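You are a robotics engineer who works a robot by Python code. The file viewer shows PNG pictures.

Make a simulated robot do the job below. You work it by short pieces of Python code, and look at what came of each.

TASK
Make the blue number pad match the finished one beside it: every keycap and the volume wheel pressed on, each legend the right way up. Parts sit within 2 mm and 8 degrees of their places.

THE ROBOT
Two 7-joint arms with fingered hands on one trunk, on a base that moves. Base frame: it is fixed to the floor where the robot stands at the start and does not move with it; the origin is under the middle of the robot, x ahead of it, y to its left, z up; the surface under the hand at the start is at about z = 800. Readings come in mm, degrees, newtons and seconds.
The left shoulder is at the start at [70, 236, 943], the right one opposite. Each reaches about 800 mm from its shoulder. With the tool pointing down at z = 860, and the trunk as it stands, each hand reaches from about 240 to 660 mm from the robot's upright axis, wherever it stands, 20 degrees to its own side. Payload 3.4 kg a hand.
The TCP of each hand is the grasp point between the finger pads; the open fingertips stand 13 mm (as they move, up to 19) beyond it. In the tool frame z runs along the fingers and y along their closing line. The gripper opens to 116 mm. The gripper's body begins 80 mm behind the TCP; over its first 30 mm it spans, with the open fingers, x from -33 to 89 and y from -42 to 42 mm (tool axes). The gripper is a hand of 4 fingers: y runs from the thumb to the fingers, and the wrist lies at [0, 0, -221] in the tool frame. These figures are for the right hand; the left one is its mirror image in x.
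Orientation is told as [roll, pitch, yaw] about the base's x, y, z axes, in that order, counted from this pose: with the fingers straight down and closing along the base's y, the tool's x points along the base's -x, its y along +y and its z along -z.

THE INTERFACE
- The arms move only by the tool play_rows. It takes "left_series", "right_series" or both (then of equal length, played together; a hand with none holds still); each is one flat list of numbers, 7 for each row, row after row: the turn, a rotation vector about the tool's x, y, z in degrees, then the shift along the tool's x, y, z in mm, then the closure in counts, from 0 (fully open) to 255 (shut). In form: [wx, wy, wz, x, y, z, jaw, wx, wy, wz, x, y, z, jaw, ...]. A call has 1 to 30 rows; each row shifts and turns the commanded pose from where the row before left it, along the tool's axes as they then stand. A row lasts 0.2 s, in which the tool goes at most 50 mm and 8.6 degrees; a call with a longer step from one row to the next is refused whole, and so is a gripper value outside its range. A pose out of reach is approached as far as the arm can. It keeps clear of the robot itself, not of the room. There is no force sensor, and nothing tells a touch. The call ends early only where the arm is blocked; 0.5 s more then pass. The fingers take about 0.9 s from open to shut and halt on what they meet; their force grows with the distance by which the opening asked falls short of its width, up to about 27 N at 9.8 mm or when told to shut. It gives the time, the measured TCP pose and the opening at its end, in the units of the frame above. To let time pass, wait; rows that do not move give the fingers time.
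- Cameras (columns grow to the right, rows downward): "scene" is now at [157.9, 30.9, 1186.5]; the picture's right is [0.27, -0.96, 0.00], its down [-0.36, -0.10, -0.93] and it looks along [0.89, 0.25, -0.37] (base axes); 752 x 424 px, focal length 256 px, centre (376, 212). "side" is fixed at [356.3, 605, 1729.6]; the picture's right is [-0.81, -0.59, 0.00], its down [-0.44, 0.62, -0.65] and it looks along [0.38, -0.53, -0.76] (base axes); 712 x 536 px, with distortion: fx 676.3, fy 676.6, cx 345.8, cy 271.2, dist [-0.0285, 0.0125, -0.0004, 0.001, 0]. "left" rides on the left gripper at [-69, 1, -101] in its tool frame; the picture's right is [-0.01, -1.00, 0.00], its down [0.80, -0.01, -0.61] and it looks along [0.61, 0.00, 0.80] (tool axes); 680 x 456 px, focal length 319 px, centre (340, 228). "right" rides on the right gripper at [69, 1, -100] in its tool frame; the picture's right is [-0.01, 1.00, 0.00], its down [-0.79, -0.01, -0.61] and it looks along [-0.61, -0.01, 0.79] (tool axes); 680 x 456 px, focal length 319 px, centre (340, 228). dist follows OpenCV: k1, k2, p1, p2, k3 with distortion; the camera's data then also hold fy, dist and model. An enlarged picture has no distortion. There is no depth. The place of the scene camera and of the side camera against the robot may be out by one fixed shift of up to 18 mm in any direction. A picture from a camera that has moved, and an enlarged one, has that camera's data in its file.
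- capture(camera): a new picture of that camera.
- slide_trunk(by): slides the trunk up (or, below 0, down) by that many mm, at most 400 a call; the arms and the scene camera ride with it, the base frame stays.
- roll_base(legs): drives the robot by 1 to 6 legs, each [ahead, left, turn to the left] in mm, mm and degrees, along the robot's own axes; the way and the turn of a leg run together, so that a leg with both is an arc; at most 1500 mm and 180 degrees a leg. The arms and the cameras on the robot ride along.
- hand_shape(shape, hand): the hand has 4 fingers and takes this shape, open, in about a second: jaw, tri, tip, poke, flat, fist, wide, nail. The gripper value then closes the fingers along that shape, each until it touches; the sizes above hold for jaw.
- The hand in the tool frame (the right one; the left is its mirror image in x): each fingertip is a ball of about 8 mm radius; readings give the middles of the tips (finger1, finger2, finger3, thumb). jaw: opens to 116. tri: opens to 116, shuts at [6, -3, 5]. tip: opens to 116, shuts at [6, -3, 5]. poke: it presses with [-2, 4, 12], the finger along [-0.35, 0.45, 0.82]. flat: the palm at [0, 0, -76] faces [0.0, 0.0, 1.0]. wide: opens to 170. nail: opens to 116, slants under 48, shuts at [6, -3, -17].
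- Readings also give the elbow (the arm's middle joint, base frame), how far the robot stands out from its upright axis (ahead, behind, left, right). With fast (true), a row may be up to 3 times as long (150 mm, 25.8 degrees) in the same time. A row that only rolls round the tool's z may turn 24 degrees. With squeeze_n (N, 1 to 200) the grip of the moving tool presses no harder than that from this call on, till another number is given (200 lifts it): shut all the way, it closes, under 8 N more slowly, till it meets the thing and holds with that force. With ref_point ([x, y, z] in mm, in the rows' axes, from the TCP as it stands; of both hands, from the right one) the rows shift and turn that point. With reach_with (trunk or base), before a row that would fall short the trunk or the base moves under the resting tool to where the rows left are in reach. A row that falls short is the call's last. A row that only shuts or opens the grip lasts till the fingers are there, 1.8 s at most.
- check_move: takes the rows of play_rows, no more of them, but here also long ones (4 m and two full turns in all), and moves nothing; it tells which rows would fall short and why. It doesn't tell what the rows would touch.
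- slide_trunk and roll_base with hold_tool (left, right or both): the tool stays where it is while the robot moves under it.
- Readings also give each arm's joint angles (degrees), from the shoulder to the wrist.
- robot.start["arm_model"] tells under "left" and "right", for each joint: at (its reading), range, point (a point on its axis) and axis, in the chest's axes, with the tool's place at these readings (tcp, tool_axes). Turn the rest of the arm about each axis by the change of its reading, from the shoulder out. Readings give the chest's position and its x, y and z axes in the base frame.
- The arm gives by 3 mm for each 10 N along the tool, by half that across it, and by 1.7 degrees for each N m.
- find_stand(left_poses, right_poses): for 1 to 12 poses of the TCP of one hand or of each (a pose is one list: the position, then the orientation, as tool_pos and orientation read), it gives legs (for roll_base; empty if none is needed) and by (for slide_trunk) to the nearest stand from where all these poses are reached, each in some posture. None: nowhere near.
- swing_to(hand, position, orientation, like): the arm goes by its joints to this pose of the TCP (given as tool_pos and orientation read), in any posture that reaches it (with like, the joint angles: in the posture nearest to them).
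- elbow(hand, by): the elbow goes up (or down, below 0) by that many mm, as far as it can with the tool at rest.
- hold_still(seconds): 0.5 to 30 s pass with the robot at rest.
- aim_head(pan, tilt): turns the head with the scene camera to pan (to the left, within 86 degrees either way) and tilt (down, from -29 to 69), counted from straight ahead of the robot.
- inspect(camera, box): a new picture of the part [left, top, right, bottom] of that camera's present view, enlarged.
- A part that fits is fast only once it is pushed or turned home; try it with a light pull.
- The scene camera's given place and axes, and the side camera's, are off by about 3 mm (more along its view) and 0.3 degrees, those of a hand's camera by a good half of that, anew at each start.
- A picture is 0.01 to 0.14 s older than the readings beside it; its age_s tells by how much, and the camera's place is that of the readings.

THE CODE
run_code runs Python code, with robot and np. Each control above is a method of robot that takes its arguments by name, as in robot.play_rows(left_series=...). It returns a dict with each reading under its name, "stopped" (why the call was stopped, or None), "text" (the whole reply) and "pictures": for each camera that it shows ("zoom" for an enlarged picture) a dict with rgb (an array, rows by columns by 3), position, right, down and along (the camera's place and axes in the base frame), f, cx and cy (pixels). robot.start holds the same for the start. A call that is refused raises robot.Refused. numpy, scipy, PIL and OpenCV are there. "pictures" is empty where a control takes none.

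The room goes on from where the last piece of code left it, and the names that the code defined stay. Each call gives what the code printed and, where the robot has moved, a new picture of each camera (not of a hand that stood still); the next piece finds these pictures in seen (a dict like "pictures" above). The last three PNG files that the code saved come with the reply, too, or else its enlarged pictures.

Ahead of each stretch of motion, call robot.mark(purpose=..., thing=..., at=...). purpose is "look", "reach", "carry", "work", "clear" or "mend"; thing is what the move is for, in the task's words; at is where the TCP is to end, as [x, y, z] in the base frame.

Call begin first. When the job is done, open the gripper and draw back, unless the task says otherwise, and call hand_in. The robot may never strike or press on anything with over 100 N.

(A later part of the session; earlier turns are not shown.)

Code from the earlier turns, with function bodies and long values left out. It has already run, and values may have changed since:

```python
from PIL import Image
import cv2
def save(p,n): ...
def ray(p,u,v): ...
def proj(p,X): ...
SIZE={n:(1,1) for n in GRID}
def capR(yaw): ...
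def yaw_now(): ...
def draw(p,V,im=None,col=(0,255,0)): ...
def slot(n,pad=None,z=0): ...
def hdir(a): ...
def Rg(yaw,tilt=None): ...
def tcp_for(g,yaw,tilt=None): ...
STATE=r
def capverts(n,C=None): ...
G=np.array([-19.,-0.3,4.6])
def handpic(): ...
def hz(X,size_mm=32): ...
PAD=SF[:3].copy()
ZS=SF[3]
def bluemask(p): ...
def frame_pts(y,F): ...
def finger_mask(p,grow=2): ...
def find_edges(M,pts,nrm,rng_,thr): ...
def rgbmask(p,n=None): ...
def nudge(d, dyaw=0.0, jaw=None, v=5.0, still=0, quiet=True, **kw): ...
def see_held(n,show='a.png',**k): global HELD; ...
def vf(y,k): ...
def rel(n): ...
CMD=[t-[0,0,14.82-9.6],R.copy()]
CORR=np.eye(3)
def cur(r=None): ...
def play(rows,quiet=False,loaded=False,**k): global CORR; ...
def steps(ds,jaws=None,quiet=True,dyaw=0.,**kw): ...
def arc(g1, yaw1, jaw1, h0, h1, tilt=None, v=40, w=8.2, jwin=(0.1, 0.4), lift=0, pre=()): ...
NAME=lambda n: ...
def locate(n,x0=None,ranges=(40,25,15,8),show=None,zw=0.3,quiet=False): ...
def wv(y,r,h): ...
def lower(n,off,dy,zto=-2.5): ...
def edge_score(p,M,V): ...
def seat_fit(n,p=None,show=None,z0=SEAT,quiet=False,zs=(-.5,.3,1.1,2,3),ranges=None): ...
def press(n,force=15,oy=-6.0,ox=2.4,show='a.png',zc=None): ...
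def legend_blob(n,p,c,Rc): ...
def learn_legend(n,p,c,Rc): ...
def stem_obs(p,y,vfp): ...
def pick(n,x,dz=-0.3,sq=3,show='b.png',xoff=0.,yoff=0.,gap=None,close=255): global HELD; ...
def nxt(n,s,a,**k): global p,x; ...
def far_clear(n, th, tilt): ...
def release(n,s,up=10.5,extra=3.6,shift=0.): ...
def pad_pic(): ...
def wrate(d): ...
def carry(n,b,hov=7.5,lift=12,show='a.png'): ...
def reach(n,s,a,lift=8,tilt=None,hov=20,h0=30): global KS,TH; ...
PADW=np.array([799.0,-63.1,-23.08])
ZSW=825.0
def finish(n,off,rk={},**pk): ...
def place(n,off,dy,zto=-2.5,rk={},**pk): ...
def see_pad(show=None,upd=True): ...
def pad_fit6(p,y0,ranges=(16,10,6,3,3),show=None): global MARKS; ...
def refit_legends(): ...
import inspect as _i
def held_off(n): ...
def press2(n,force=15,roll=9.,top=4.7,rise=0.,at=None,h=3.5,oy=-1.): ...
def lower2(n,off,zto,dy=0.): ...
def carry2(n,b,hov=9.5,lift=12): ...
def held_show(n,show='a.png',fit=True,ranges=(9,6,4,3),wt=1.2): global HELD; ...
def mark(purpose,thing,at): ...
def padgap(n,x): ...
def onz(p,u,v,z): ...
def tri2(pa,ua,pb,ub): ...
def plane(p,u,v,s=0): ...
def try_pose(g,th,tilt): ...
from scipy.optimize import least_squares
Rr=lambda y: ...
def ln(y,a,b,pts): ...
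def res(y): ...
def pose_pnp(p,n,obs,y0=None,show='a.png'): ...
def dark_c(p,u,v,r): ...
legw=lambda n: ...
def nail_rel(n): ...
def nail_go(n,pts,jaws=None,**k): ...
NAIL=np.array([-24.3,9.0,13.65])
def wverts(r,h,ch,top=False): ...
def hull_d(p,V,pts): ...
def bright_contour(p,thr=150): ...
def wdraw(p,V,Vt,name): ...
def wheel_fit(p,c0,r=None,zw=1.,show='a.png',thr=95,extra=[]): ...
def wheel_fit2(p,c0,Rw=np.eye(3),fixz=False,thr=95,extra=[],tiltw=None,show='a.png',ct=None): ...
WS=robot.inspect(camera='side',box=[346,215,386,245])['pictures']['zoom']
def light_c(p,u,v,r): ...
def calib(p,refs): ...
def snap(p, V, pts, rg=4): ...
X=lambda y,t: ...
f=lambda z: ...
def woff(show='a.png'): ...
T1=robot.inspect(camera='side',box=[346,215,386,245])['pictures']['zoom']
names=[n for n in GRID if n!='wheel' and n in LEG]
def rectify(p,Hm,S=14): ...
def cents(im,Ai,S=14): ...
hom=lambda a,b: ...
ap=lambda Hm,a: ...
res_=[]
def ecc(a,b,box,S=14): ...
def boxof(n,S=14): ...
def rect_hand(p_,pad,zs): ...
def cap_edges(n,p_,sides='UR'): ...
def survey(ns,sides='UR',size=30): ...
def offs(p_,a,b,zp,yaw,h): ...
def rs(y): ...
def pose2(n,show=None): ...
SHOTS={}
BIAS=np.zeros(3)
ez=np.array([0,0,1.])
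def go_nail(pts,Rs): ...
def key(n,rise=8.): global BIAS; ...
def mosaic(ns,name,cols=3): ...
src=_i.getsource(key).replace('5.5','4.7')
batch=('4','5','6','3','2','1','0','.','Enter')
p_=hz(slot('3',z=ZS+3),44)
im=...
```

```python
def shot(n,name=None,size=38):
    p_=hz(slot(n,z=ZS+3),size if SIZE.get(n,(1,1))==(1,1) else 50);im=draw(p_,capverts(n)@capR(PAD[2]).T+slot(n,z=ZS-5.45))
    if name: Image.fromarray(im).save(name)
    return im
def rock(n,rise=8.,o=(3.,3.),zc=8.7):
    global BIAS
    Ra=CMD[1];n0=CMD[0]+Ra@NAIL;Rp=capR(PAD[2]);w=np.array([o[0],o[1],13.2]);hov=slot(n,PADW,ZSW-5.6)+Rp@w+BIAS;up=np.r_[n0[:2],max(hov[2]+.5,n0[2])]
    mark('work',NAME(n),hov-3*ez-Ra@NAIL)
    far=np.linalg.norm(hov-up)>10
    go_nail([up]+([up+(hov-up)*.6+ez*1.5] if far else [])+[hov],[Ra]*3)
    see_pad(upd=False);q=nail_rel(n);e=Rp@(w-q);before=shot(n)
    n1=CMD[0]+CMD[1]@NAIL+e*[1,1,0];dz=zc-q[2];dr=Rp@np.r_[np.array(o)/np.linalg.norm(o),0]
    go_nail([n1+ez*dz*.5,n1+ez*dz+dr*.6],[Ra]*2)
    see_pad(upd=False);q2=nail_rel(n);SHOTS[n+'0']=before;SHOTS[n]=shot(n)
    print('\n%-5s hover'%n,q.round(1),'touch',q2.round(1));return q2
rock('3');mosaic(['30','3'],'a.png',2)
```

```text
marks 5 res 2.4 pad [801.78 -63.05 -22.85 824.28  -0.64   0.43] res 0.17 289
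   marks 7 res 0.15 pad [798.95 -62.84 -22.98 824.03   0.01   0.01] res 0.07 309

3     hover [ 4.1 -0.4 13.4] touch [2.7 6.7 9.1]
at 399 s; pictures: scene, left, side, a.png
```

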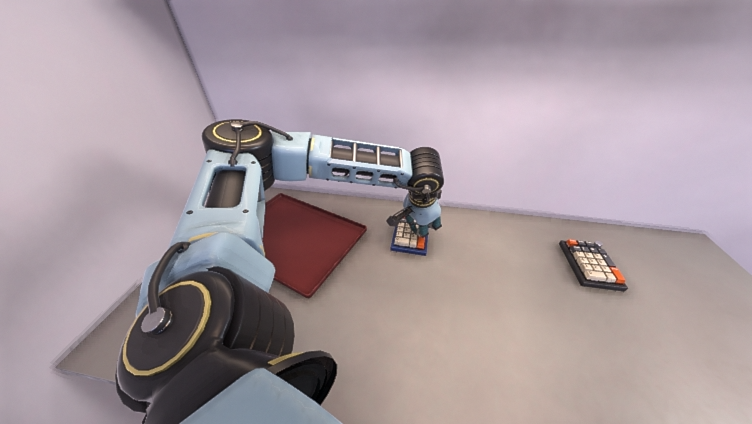

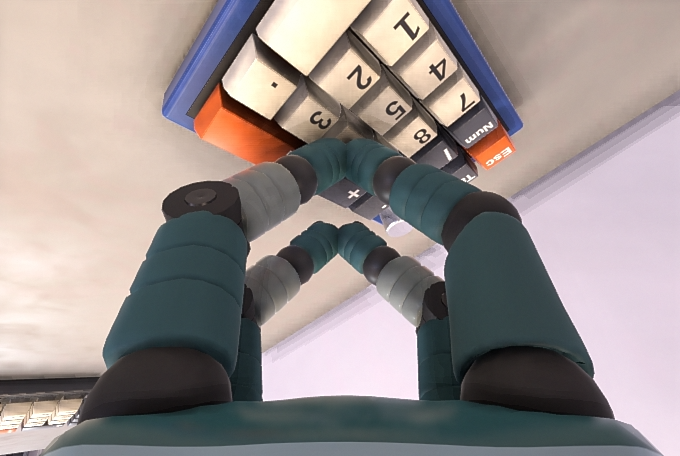

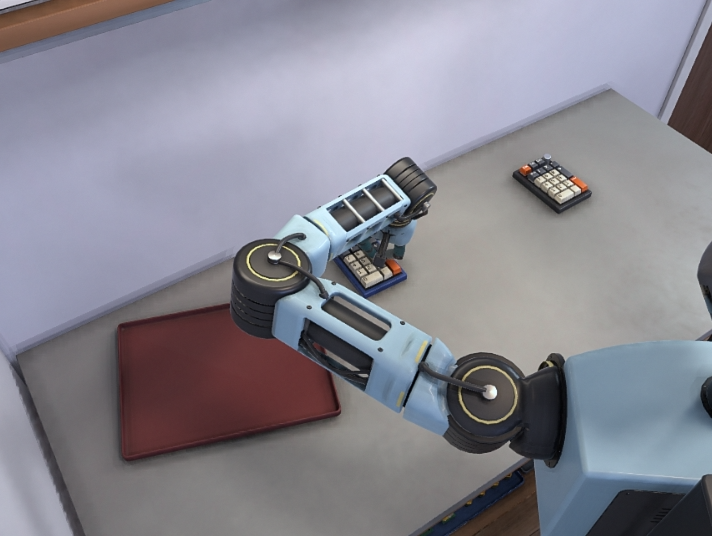

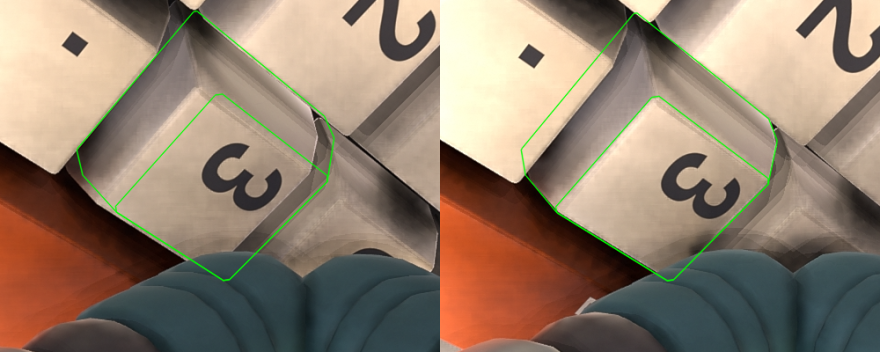

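```python
def see_pad(show=None,upd=False):
    global PAD,ZS,CORR
    CORR=np.eye(3);p=pad_pic();idf=lambda y,V:V;best=None
    for du,dv in [(0,0),(1.6,0),(-1.6,0),(0,1.6),(0,-1.6)]:
        y=np.r_[PADW+[du,dv,0],ZSW];so=stem_obs(p,y,idf)
        if best is None or len(so)>len(best[1]): best=(y,so)
        if len(so)>=9: break
    y,so=best;y0=np.r_[PADW,ZSW]
    for it in range(2):
        rs=lambda y:np.concatenate([proj(p,slot(n,y[:3],y[3])+capR(y[2])@q)-o for n,o,q in so])
        y=least_squares(lambda y:np.r_[rs(y),(y-y0)*[.1,.1,3,.3]],y,loss='cauchy',f_scale=.5).x
        if it==0: so=stem_obs(p,y,idf) or so
    PAD=y[:3].copy();ZS=y[3];print('[%d marks, res %.2f]'%(len(so),np.median(np.abs(rs(y)))),y.round(1),end=' ');return p
see_pad();print(nail_rel('3').round(2))
rock('3');mosaic(['30','3'],'a.png',2)
```

```text
[2 marks, res 1.92] [798.6 -63.4 -23.  825.1] [2.03 6.8  8.08]
[6 marks, res 0.10] [800.5 -62.2 -23.  825.6] [7 marks, res 0.12] [800.  -64.  -23.1 825. ] 
3     hover [ 3.5  3.4 13.3] touch [2.4 2.9 9.3]
at 403 s; pictures: scene, left, side, a.png
```

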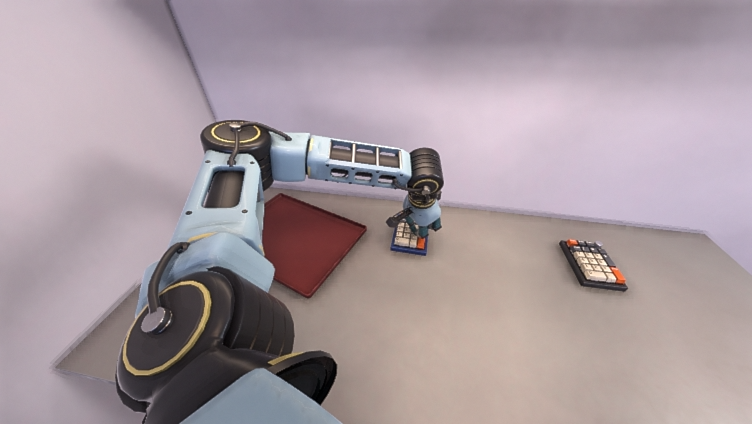

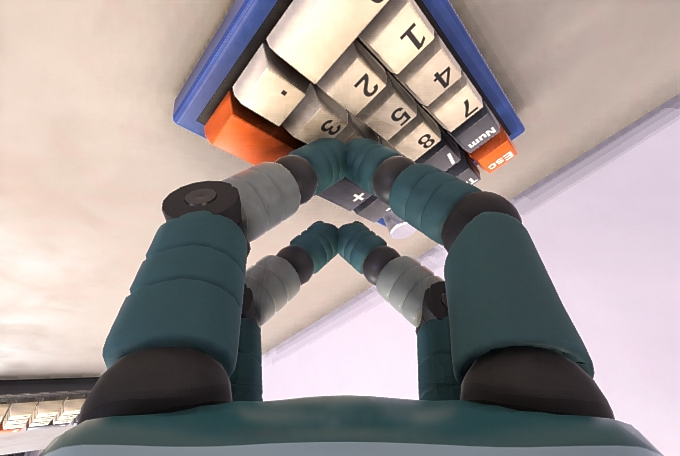

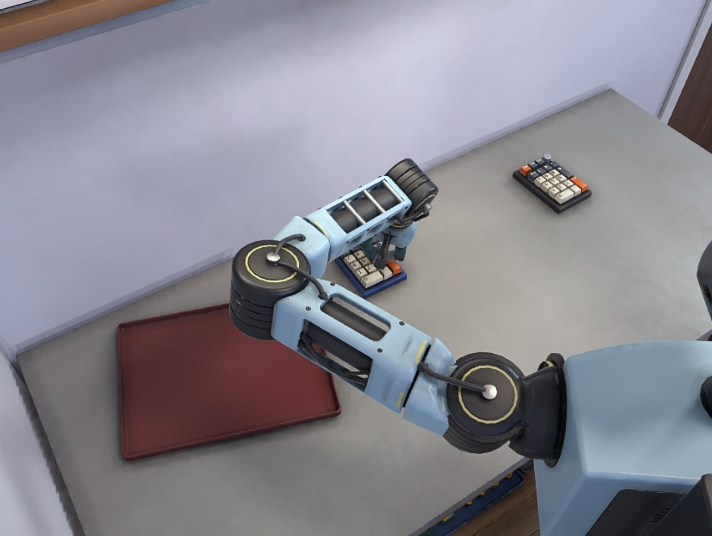

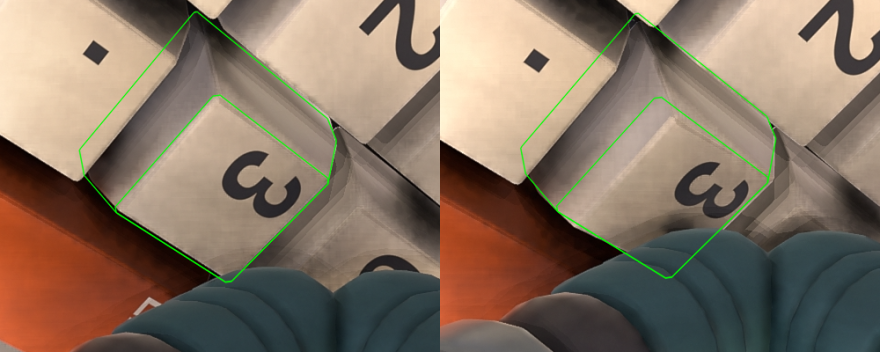

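```python
Rp=capR(PAD[2])
steps([[0,0,4.8],Rp@np.array([-3.2,-4.6,0])],loaded=True);see_pad();q=nail_rel('3');print(q.round(2));SHOTS['a']=shot('3')
e=Rp@(np.array([-.2,-1.6,0])-q*[1,1,0]);dz=7.3-q[2]
steps([e+ez*dz*.25,ez*dz*.4,ez*dz*.35],loaded=True);see_pad();print(nail_rel('3').round(2),STATE['left_fingertips'][0]);SHOTS['b']=shot('3')
mosaic(['a','b'],'a.png',2)
```

```text
[9 marks, res 0.32] [799.3 -62.2 -23.1 824.1] [ 0.17 -1.21 12.94]
[7 marks, res 0.16] [799.4 -63.  -23.1 824.8] [-0.39 -1.99  9.4 ] [-19.5, 5.1, 4.0]
at 405 s; pictures: scene, left, side, a.png
```

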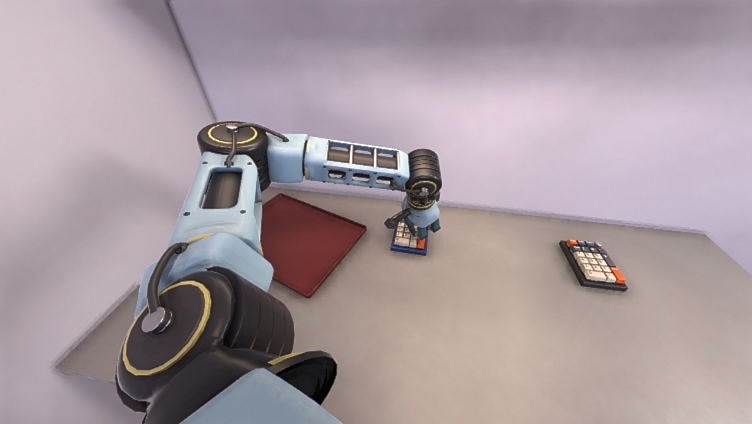

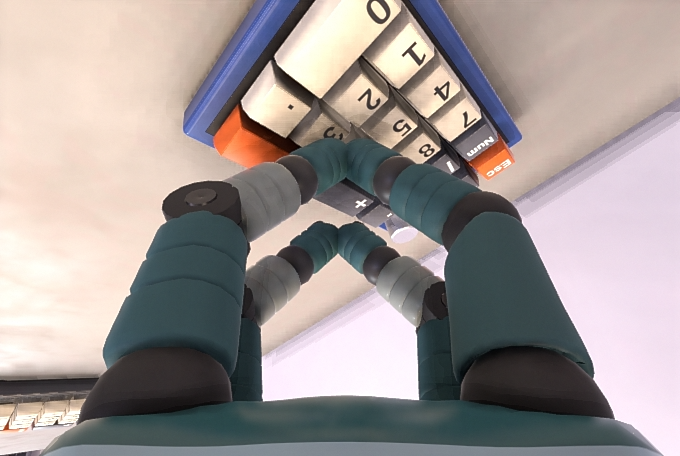

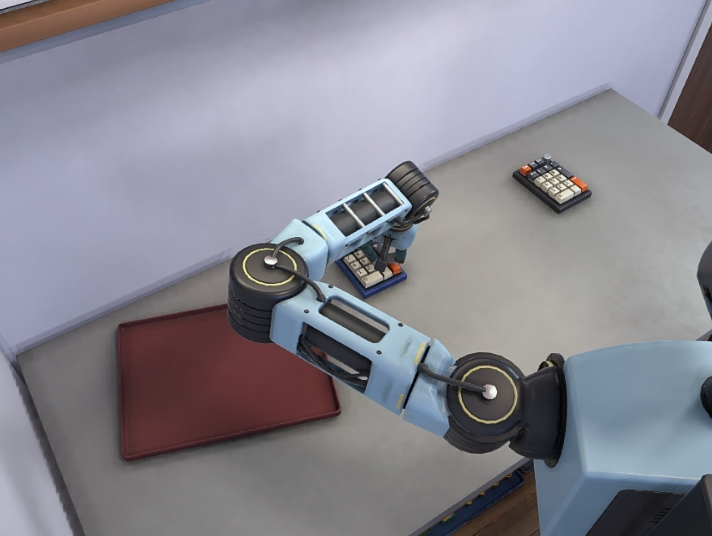

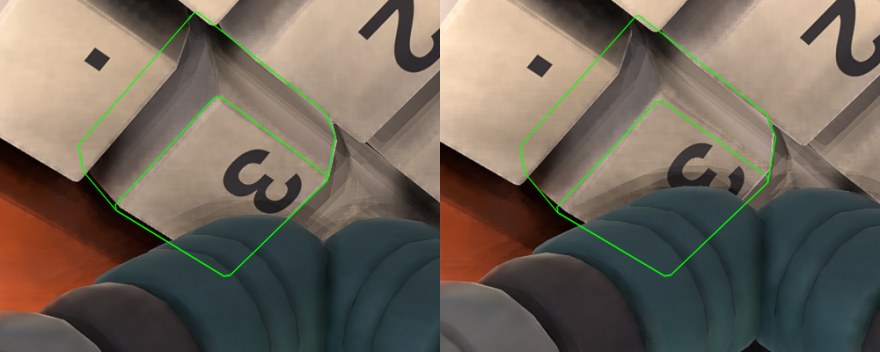

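```python
steps([ez*-2.5,ez*-2.2],loaded=True);see_pad();print(nail_rel('3').round(2),STATE['left_fingertips'][0],STATE['left_fingertips'][3]);SHOTS['c']=shot('3')
mosaic(['a','b','c'],'a.png',3)
```

```text
[6 marks, res 0.16] [799.9 -63.3 -23.1 825.7] [ 0.43 -2.69  8.18] [-18.9, 3.1, 3.3] [-17.9, -7.4, 6.3]
at 406 s; pictures: scene, side, a.png
```

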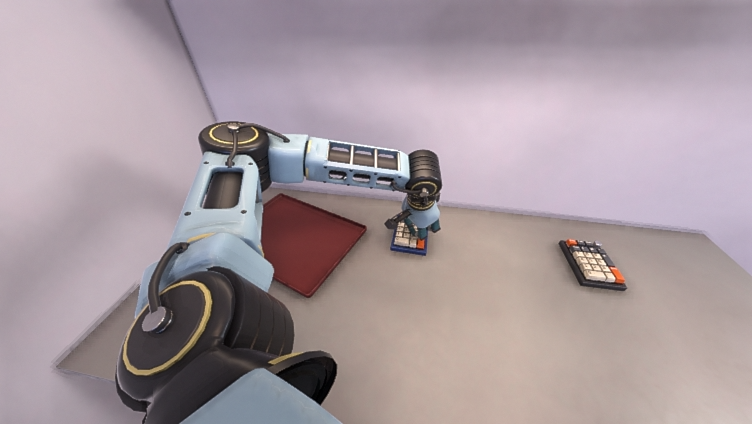

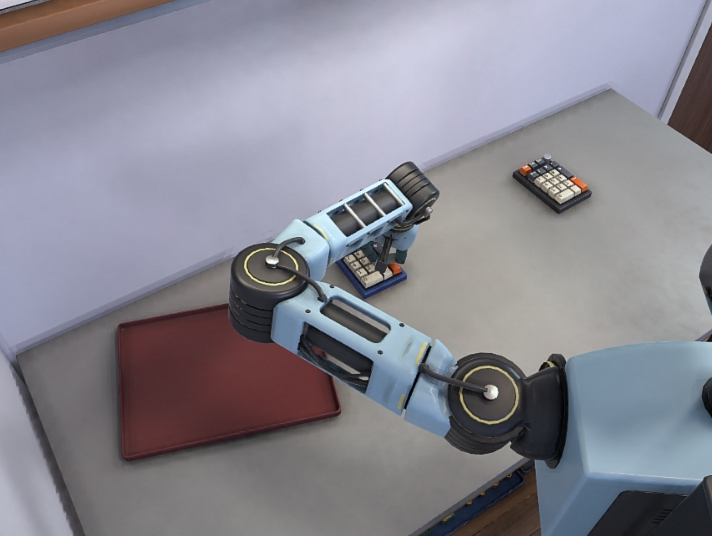

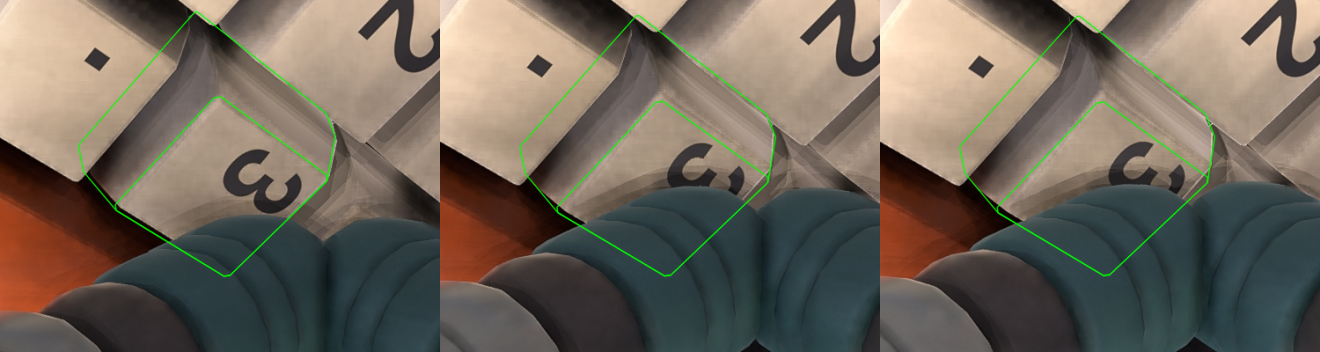

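```python
rock('3');mosaic(['30','3'],'a.png',2)
```

```text
[8 marks, res 0.06] [798.8 -63.1 -23.1 825.9] [7 marks, res 0.13] [800.1 -63.7 -23.1 824.8] 
3     hover [ 3.   2.8 13.2] touch [4.2 4.  8.9]
at 411 s; pictures: scene, left, side, a.png
```

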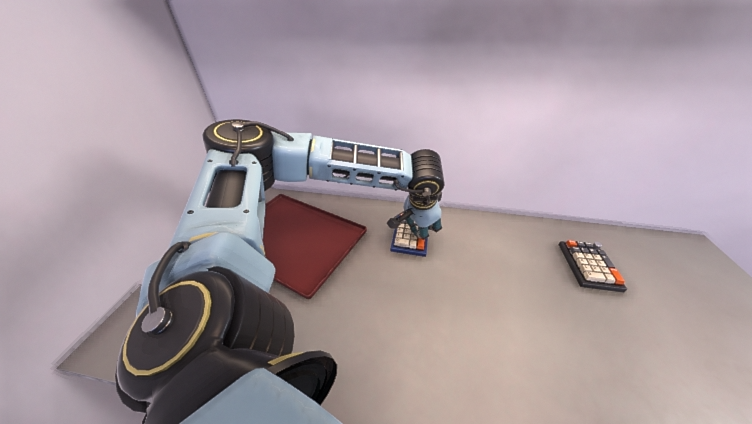

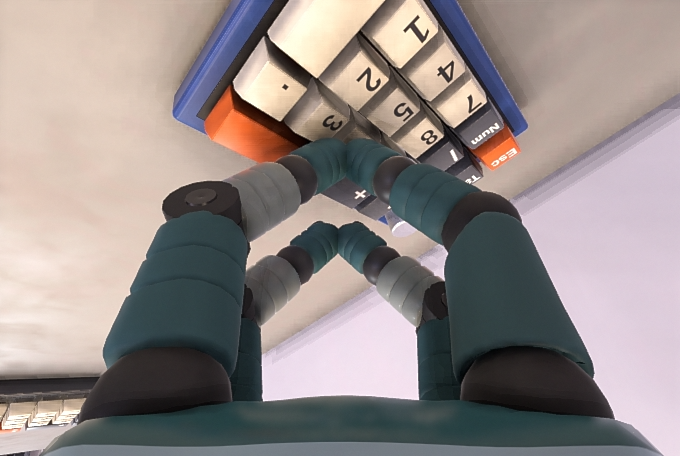

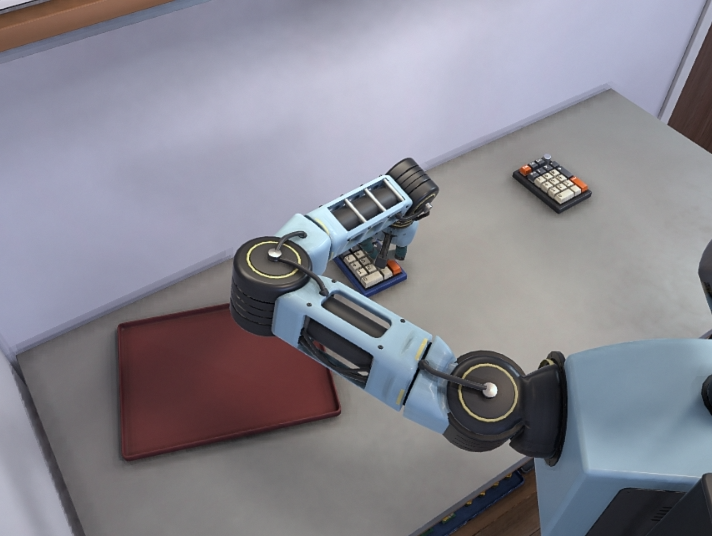

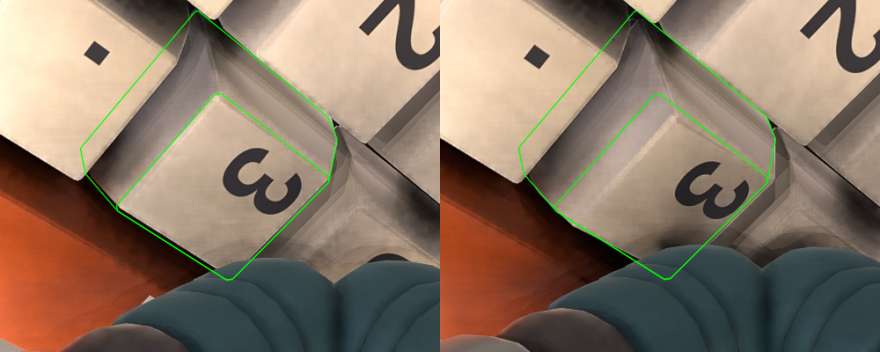

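```python
mark('look',NAME('3'),cur()[0]+[0,0,30])
steps([ez*8,ez*14,ez*8]);see_pad()
vis=[n for n in names if n not in('Enter','+','-')]
T2=survey(vis);save(handpic(),'a.png')
```

```text
[12 marks, res 0.22] [798.6 -62.9 -23.1 826.5] code171:9: RuntimeWarning: invalid value encountered in scalar divide
  i=np.argmax(g_);w=np.clip(g_-.6*g_[i],0,None)*(np.abs(ss-ss[i])<.3);e.append((w@ss)/w.sum())
Traceback (most recent call last):
  File "code189", line 4, in <module>
    T2=survey(vis);save(handpic(),'a.png')
  File "code171", line 14, in survey
    for n in ns: T[n]=cap_edges(n,hz(slot(n,z=ZS+4.75),size+19*(SIZE.get(n,(1,1))!=(1,1))),sides)
                      ~~~~~~~~~^^^^^^^^^^^^^^^^^^^^^^^^^^^^^^^^^^^^^^^^^^^^^^^^^^^^^^^^^^^^^^^^^^
  File "code171", line 10, in cap_edges
    s=least_squares(lambda y:y[0]+y[1]*ts-e,[np.median(e),0],loss='cauchy',f_scale=.03);out[sd]=(s.x[0],np.degrees(s.x[1]),np.median(np.abs(s.fun)))
ValueError: Initial guess is outside of provided bounds
at 413 s; pictures: scene, left, side, 1057_zoom.png, 1058_zoom.png, 1059_zoom.png
```

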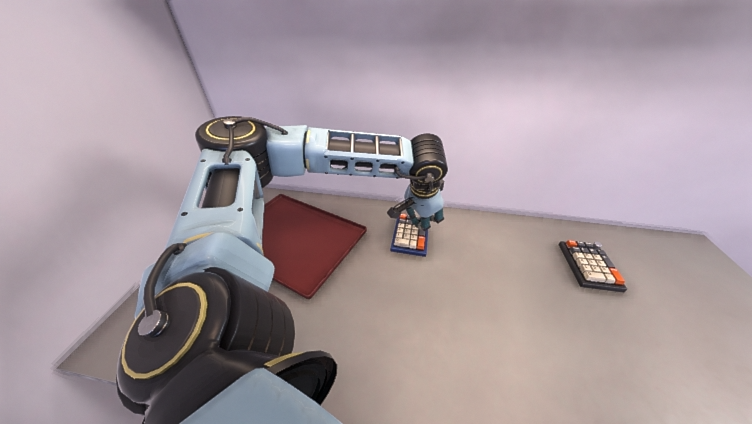

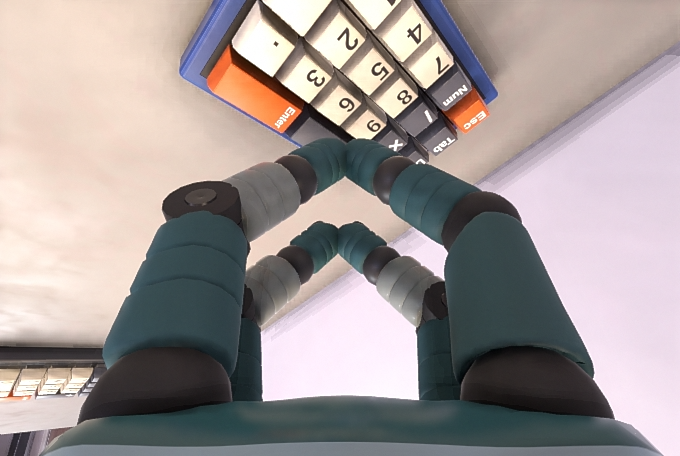

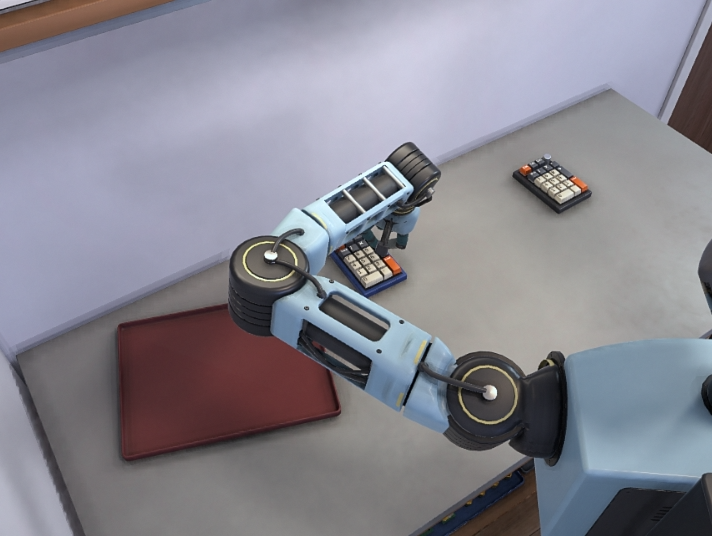

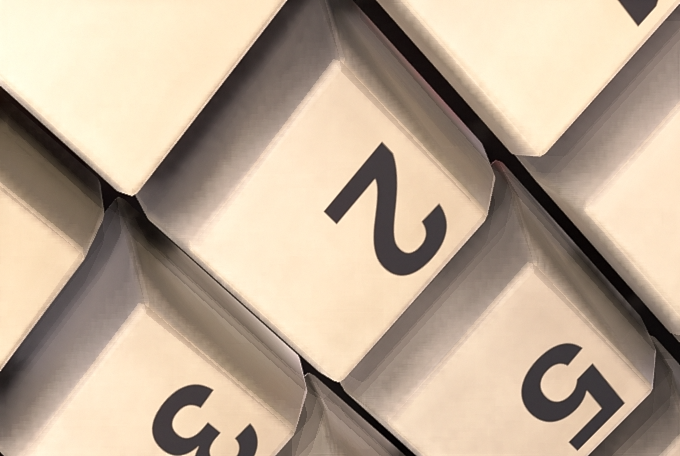

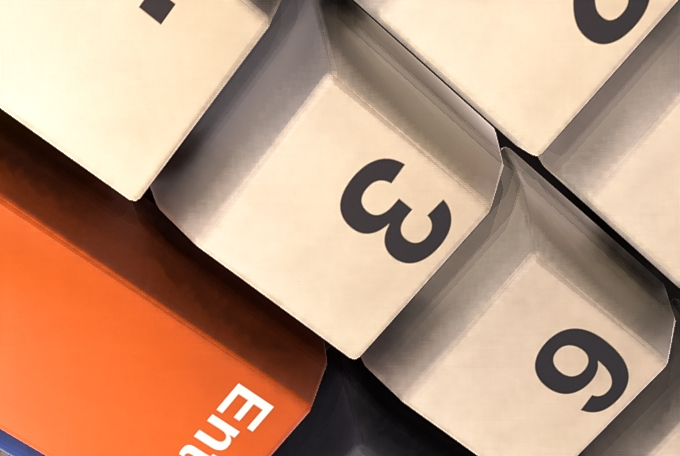

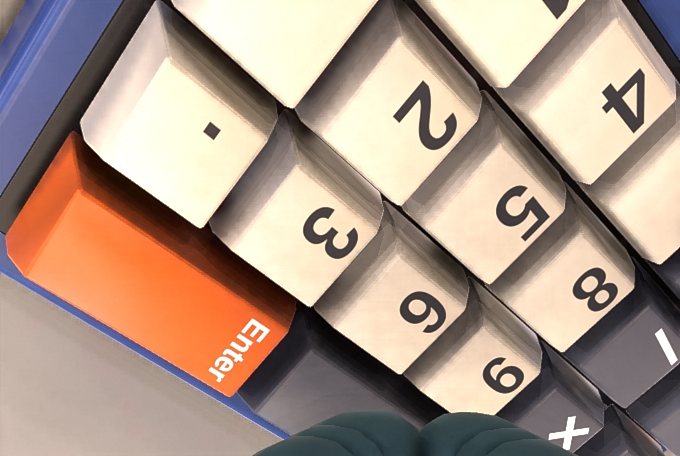

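```python
vis=['Esc','Tab','Num','/','7','8','9','4','5','6','2','3','.']
T2=survey(vis);save(handpic(),'a.png')
```

```text
Esc    U off  0.02 ang   0.8 (0.01) | R off  0.02 ang  -0.2 (0.01) |
Tab    U off -0.02 ang   0.7 (0.01) | R off -0.09 ang   3.5 (0.07) |
Num    U off  0.05 ang  -0.0 (0.00) | R off -0.03 ang   0.8 (0.04) |
/      U off -0.09 ang  -0.2 (0.01) | R off -0.00 ang   2.6 (0.04) |
7      U off  0.01 ang   0.1 (0.00) | R off  0.03 ang   0.0 (0.00) |
8      U off  0.01 ang  -0.0 (0.00) | R off  0.01 ang   1.8 (0.03) |
9      U off  0.01 ang   0.2 (0.00) | R off  0.26 ang   0.2 (0.01) |
4      U off -0.03 ang  -0.0 (0.00) | R off -0.86 ang  -0.2 (0.05) |
5      U off -0.10 ang   0.1 (0.00) | R off -0.29 ang   0.2 (0.00) |
6      U off -0.02 ang   0.4 (0.00) | R off  0.27 ang   0.4 (0.00) |
2      U off -0.01 ang   0.1 (0.00) | R off -0.01 ang  -0.5 (0.01) |
3      U off  0.01 ang   0.1 (0.00) | R off -0.01 ang  -0.0 (0.00) |
.      U off  0.04 ang   0.9 (0.00) | R off  0.28 ang   0.8 (0.00) |
at 413 s; pictures: a.png
```

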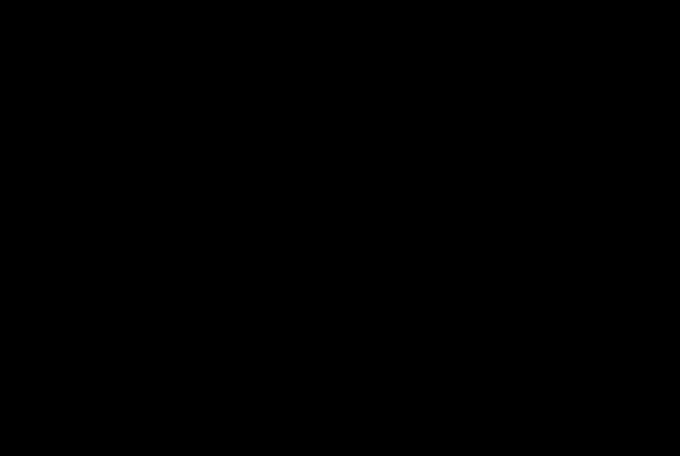

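```python
N1=robot.inspect(camera='side',box=[346,215,386,245])['pictures']['zoom'];save(N1,'a.png')
N2=robot.inspect(camera='scene',box=[392,205,430,231])['pictures']['zoom'];save(N2,'b.png')
N3=robot.inspect(camera='left',box=[380,100,490,175])['pictures']['zoom'];save(N3,'c.png')
```

```text
at 413 s; pictures: a.png, b.png, c.png
```

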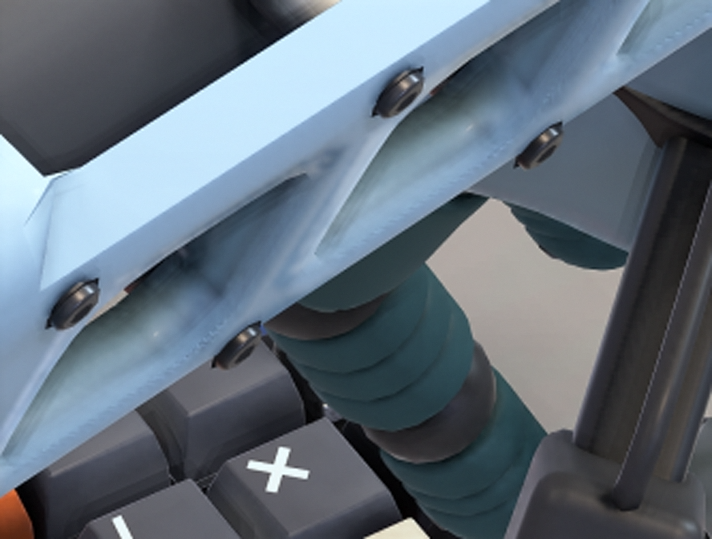

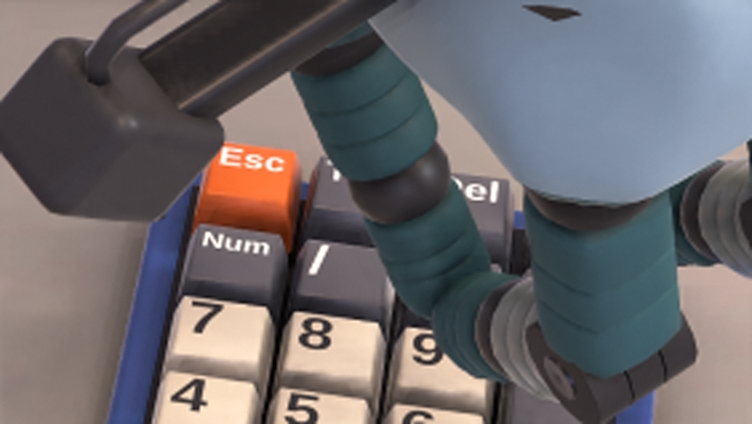

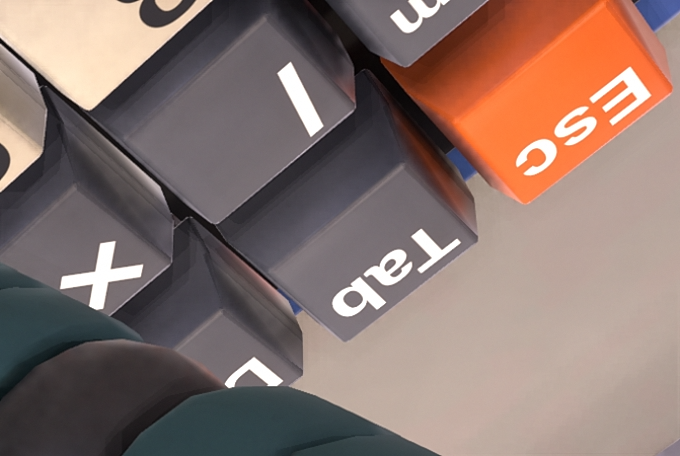

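```python
def shift(a,b,box):
    x0,y0,x1,y1=box;f=lambda p_:cv2.GaussianBlur(np.asarray(p_['rgb']).astype(np.float32).mean(2),(0,0),1.2)
    gm=lambda g_:np.hypot(cv2.Sobel(g_,cv2.CV_32F,1,0),cv2.Sobel(g_,cv2.CV_32F,0,1))[y0:y1,x0:x1].copy()
    M=np.eye(2,3,dtype=np.float32);cc,M=cv2.findTransformECC(gm(f(a)),gm(f(b)),M,cv2.MOTION_TRANSLATION,(3,200,1e-6),None,1);return M[:,2].round(2),round(cc,2)
for nm,P_ in (('now',N1),('after thumb',T1)):
    print(nm,'x',shift(WS,P_,(240,440,315,498)),'Del corner',shift(WS,P_,(165,400,225,450)),'Del right',shift(WS,P_,(268,375,312,428)))
Image.fromarray(np.hstack([np.asarray(P_['rgb'])[340:520,120:340] for P_ in (WS,T1,N1)]).astype(np.uint8)).resize((1320,360)).save('a.png')
r2=rect_hand(N3,PAD,ZS);Image.fromarray(np.vstack([res_[0][0][100:620,150:950],r2[100:620,150:950]])).save('b.png')
```

```text
now x (array([-0.09,  0.11], dtype=float32), 0.99) Del corner (array([-0.85, -2.44], dtype=float32), 0.85) Del right (array([ 1.13, -0.73], dtype=float32), 0.8)
after thumb x (array([ 0.02, -0.  ], dtype=float32), 1.0) Del corner (array([-2.31, -1.52], dtype=float32), 0.82) Del right (array([-1.56,  1.05], dtype=float32), 0.76)
at 413 s; pictures: a.png, b.png
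```

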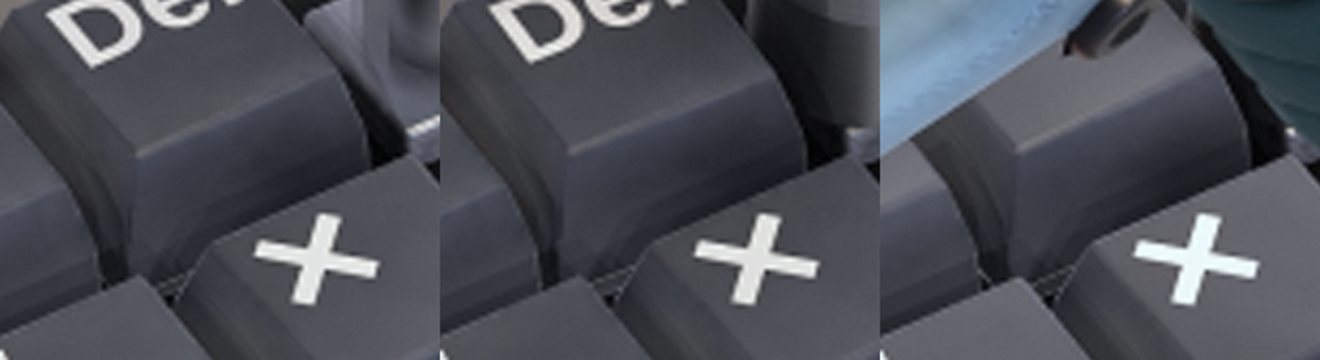

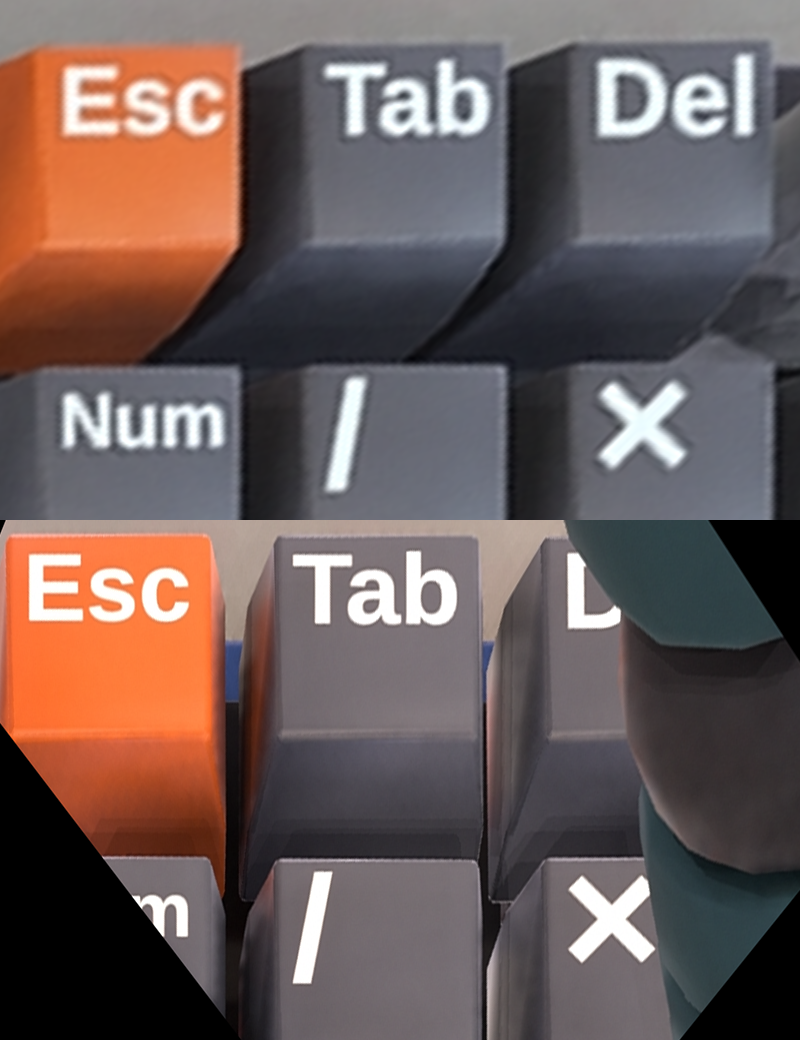

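```python
NAIL=np.array([-23.5,.35,13.65]);TH_=PADW[2]+90;R_P=Rg(TH_)
g=slot('3',PADW,ZSW-5.6+14.)-R_P@(NAIL-G)
mark('mend',NAME('3'),tcp_for(g-[0,0,3],TH_))
arc(g,TH_,255.,0,14)
def see_pad(show=None,upd=False):
    global PAD,ZS,CORR
    CORR=np.eye(3);p=pad_pic();idf=lambda y,V:V;cands=[];y0=np.r_[PADW,ZSW];u=hdir(yaw_now())
    for du,dv in [(0,0),(1.5,0),(-1.5,0),(0,1.4),(0,-1.4),(3,0),(-3,0)]:
        y=y0+np.r_[(u*du+hdir(yaw_now()+90)*dv)[:2],0,0];so=stem_obs(p,y,idf)
        if len(so)<3: continue
        for it in range(2):
            rs=lambda y:np.concatenate([proj(p,slot(n,y[:3],y[3])+capR(y[2])@q)-o for n,o,q in so])
            y=least_squares(lambda y:np.r_[rs(y),(y-y0)*[.1,.1,3,.3]],y,loss='cauchy',f_scale=.5).x
            if it==0: so=stem_obs(p,y,idf) or so
        good=int((np.abs(rs(y)).reshape(-1,2).max(1)<.9).sum());cands.append((good,y))
        if good>=5: break
    good,y=max(cands,key=lambda c:c[0]) if cands else (0,y0)
    if good<3: y=y0
    PAD=y[:3].copy();ZS=y[3];print('[%d]'%good,y.round(1),end=' ');return p
see_pad();print(nail_rel('3').round(2),STATE['left_fingertips']);SHOTS['a']=shot('3',size=44);mosaic(['a'],'a.png',1)
```

```text
arrived, off by [0.8 0.4 0.1] rows 7 q [103.5, 73.6, -110.2, 98.0, -78.3, 67.6, 57.7] t 414.5
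[8] [799.6 -62.7 -23.  825.4] [-0.16  0.31 14.16] [[-19.3, 5.4, 5.5], [19.3, 8.7, 4.4], [19.2, -3.2, 3.9], [-17.9, -5.8, 5.5]]
at 414 s; pictures: scene, left, side, a.png
```

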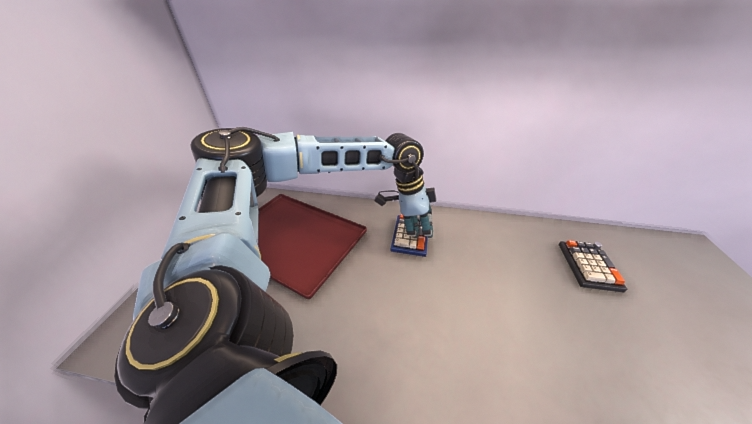

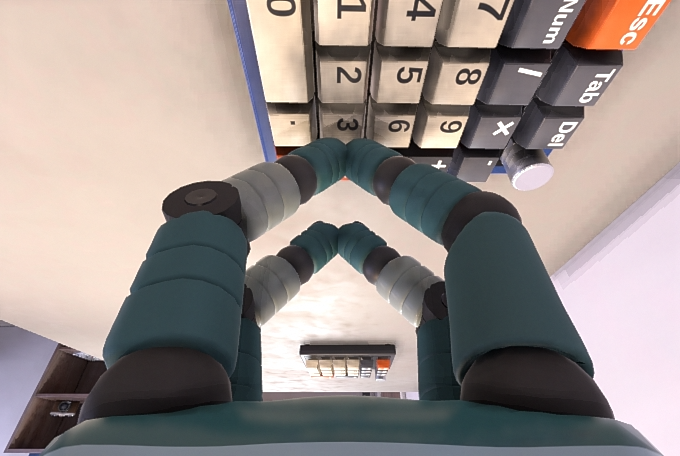

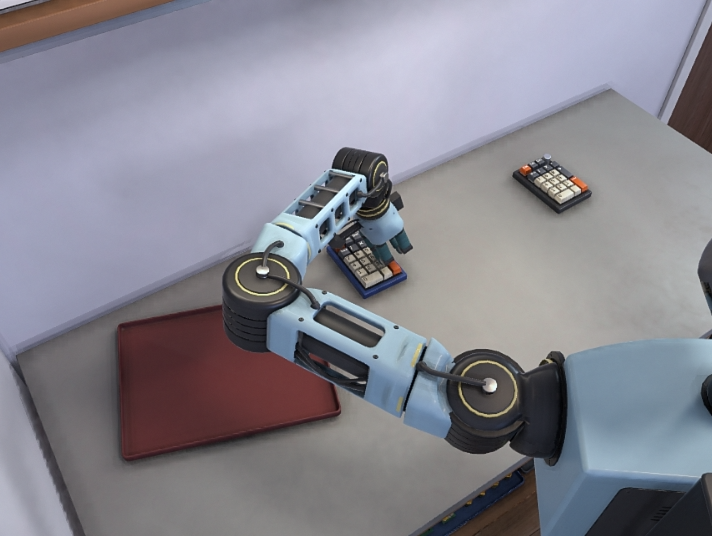

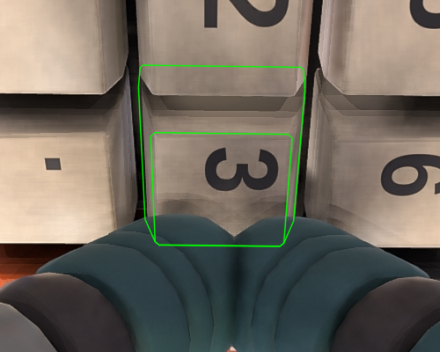

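```python
def midline():
    t,R=cur();c=t+R@np.array([-21.,0,0]);p_=hz(c,26);fm=finger_mask(p_,0);top=np.array([np.argmax(fm[:,u]) for u in range(270,410)],float)
    top=np.convolve(top,np.ones(5)/5,'same');u=275+np.argmax(top[5:-5]);a,d=ray(p_,u,top[u-270]);o=R.T@(a-t);d=R.T@d
    return (o+d*(3.-o[2])/d[2])[1]
NAIL[1]=midline();q=nail_rel('3');print('mid y',NAIL[1].round(2),q.round(2));Rp=capR(PAD[2])
e=Rp@(-q*[1,1,0]);dz=7.-q[2]
steps([e+ez*dz*.2,ez*dz*.45,ez*dz*.35],loaded=True);see_pad();print(nail_rel('3').round(2),STATE['left_fingertips'][0],STATE['left_fingertips'][3]);SHOTS['b']=shot('3',size=44)
mosaic(['a','b'],'a.png',2)
```

```text
mid y -0.66 [-0.16  1.32 14.16]
[8] [799.  -63.4 -23.1 825.1] [-0.59 -0.37 11.11] [-19.3, 5.4, 5.5] [-17.9, -5.8, 5.5]
at 415 s; pictures: scene, left, side, a.png
```

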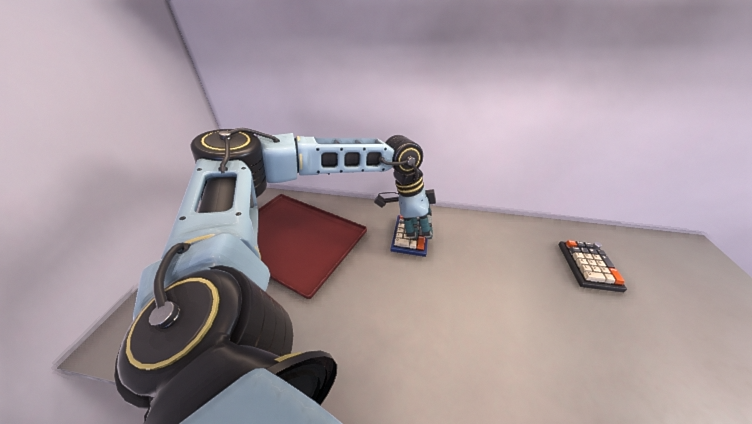

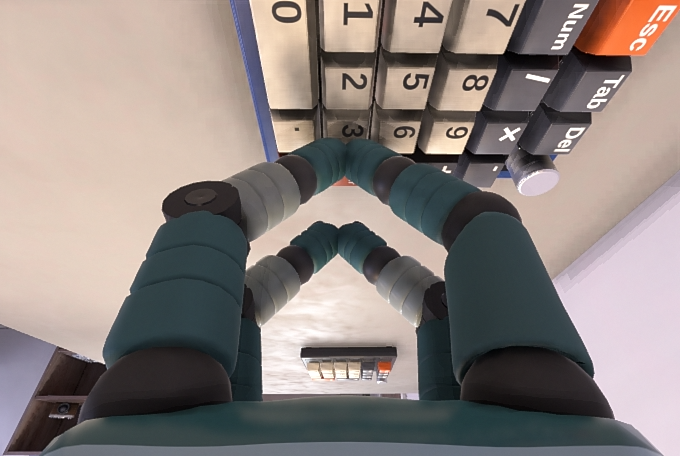

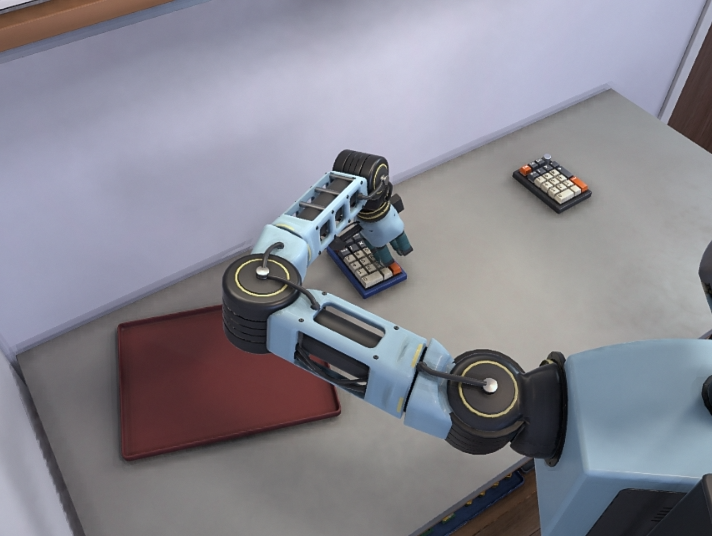

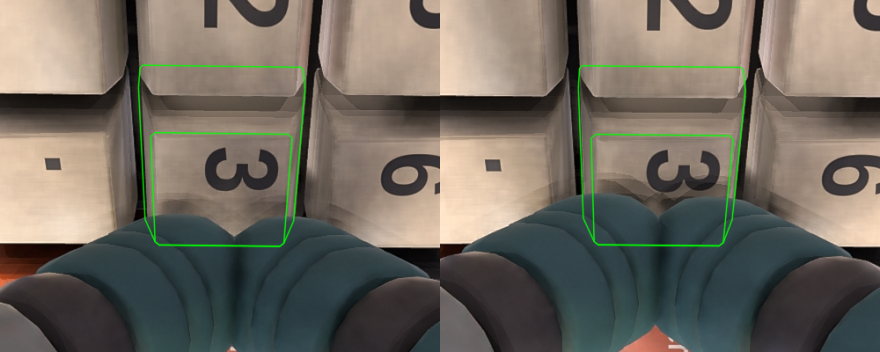

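```python
steps([ez*-2.8,ez*-2.4],loaded=True);see_pad();print(nail_rel('3').round(2),STATE['left_fingertips'][0],STATE['left_fingertips'][3],STATE['stopped']);SHOTS['c']=shot('3',size=44)
if not STATE['stopped']:
    steps([ez*6,ez*5.5,Rp@np.array([5.,.2,0])],loaded=True);see_pad();q=nail_rel('3');print(q.round(2));SHOTS['d']=shot('3',size=44)
    e=Rp@(np.array([4.6,0,0])-q*[1,1,0]);dz=9.2-q[2]
    steps([e+ez*dz*.5,ez*dz*.5],loaded=True);see_pad();print(nail_rel('3').round(2));SHOTS['e']=shot('3',size=44)
    mosaic(['c','d','e'],'a.png',3)
```

```text
[8] [799.  -63.4 -23.  825.1] [-0.52 -0.03 10.72] [-19.3, 5.4, 5.5] [-17.9, -5.8, 5.5] None
[9] [799.3 -63.3 -23.  824.8] [ 4.68 -0.09 12.67]
[9] [798.3 -63.2 -23.1 825.3] [ 4.68  0.55 11.35]
at 418 s; pictures: scene, left, side, a.png
```

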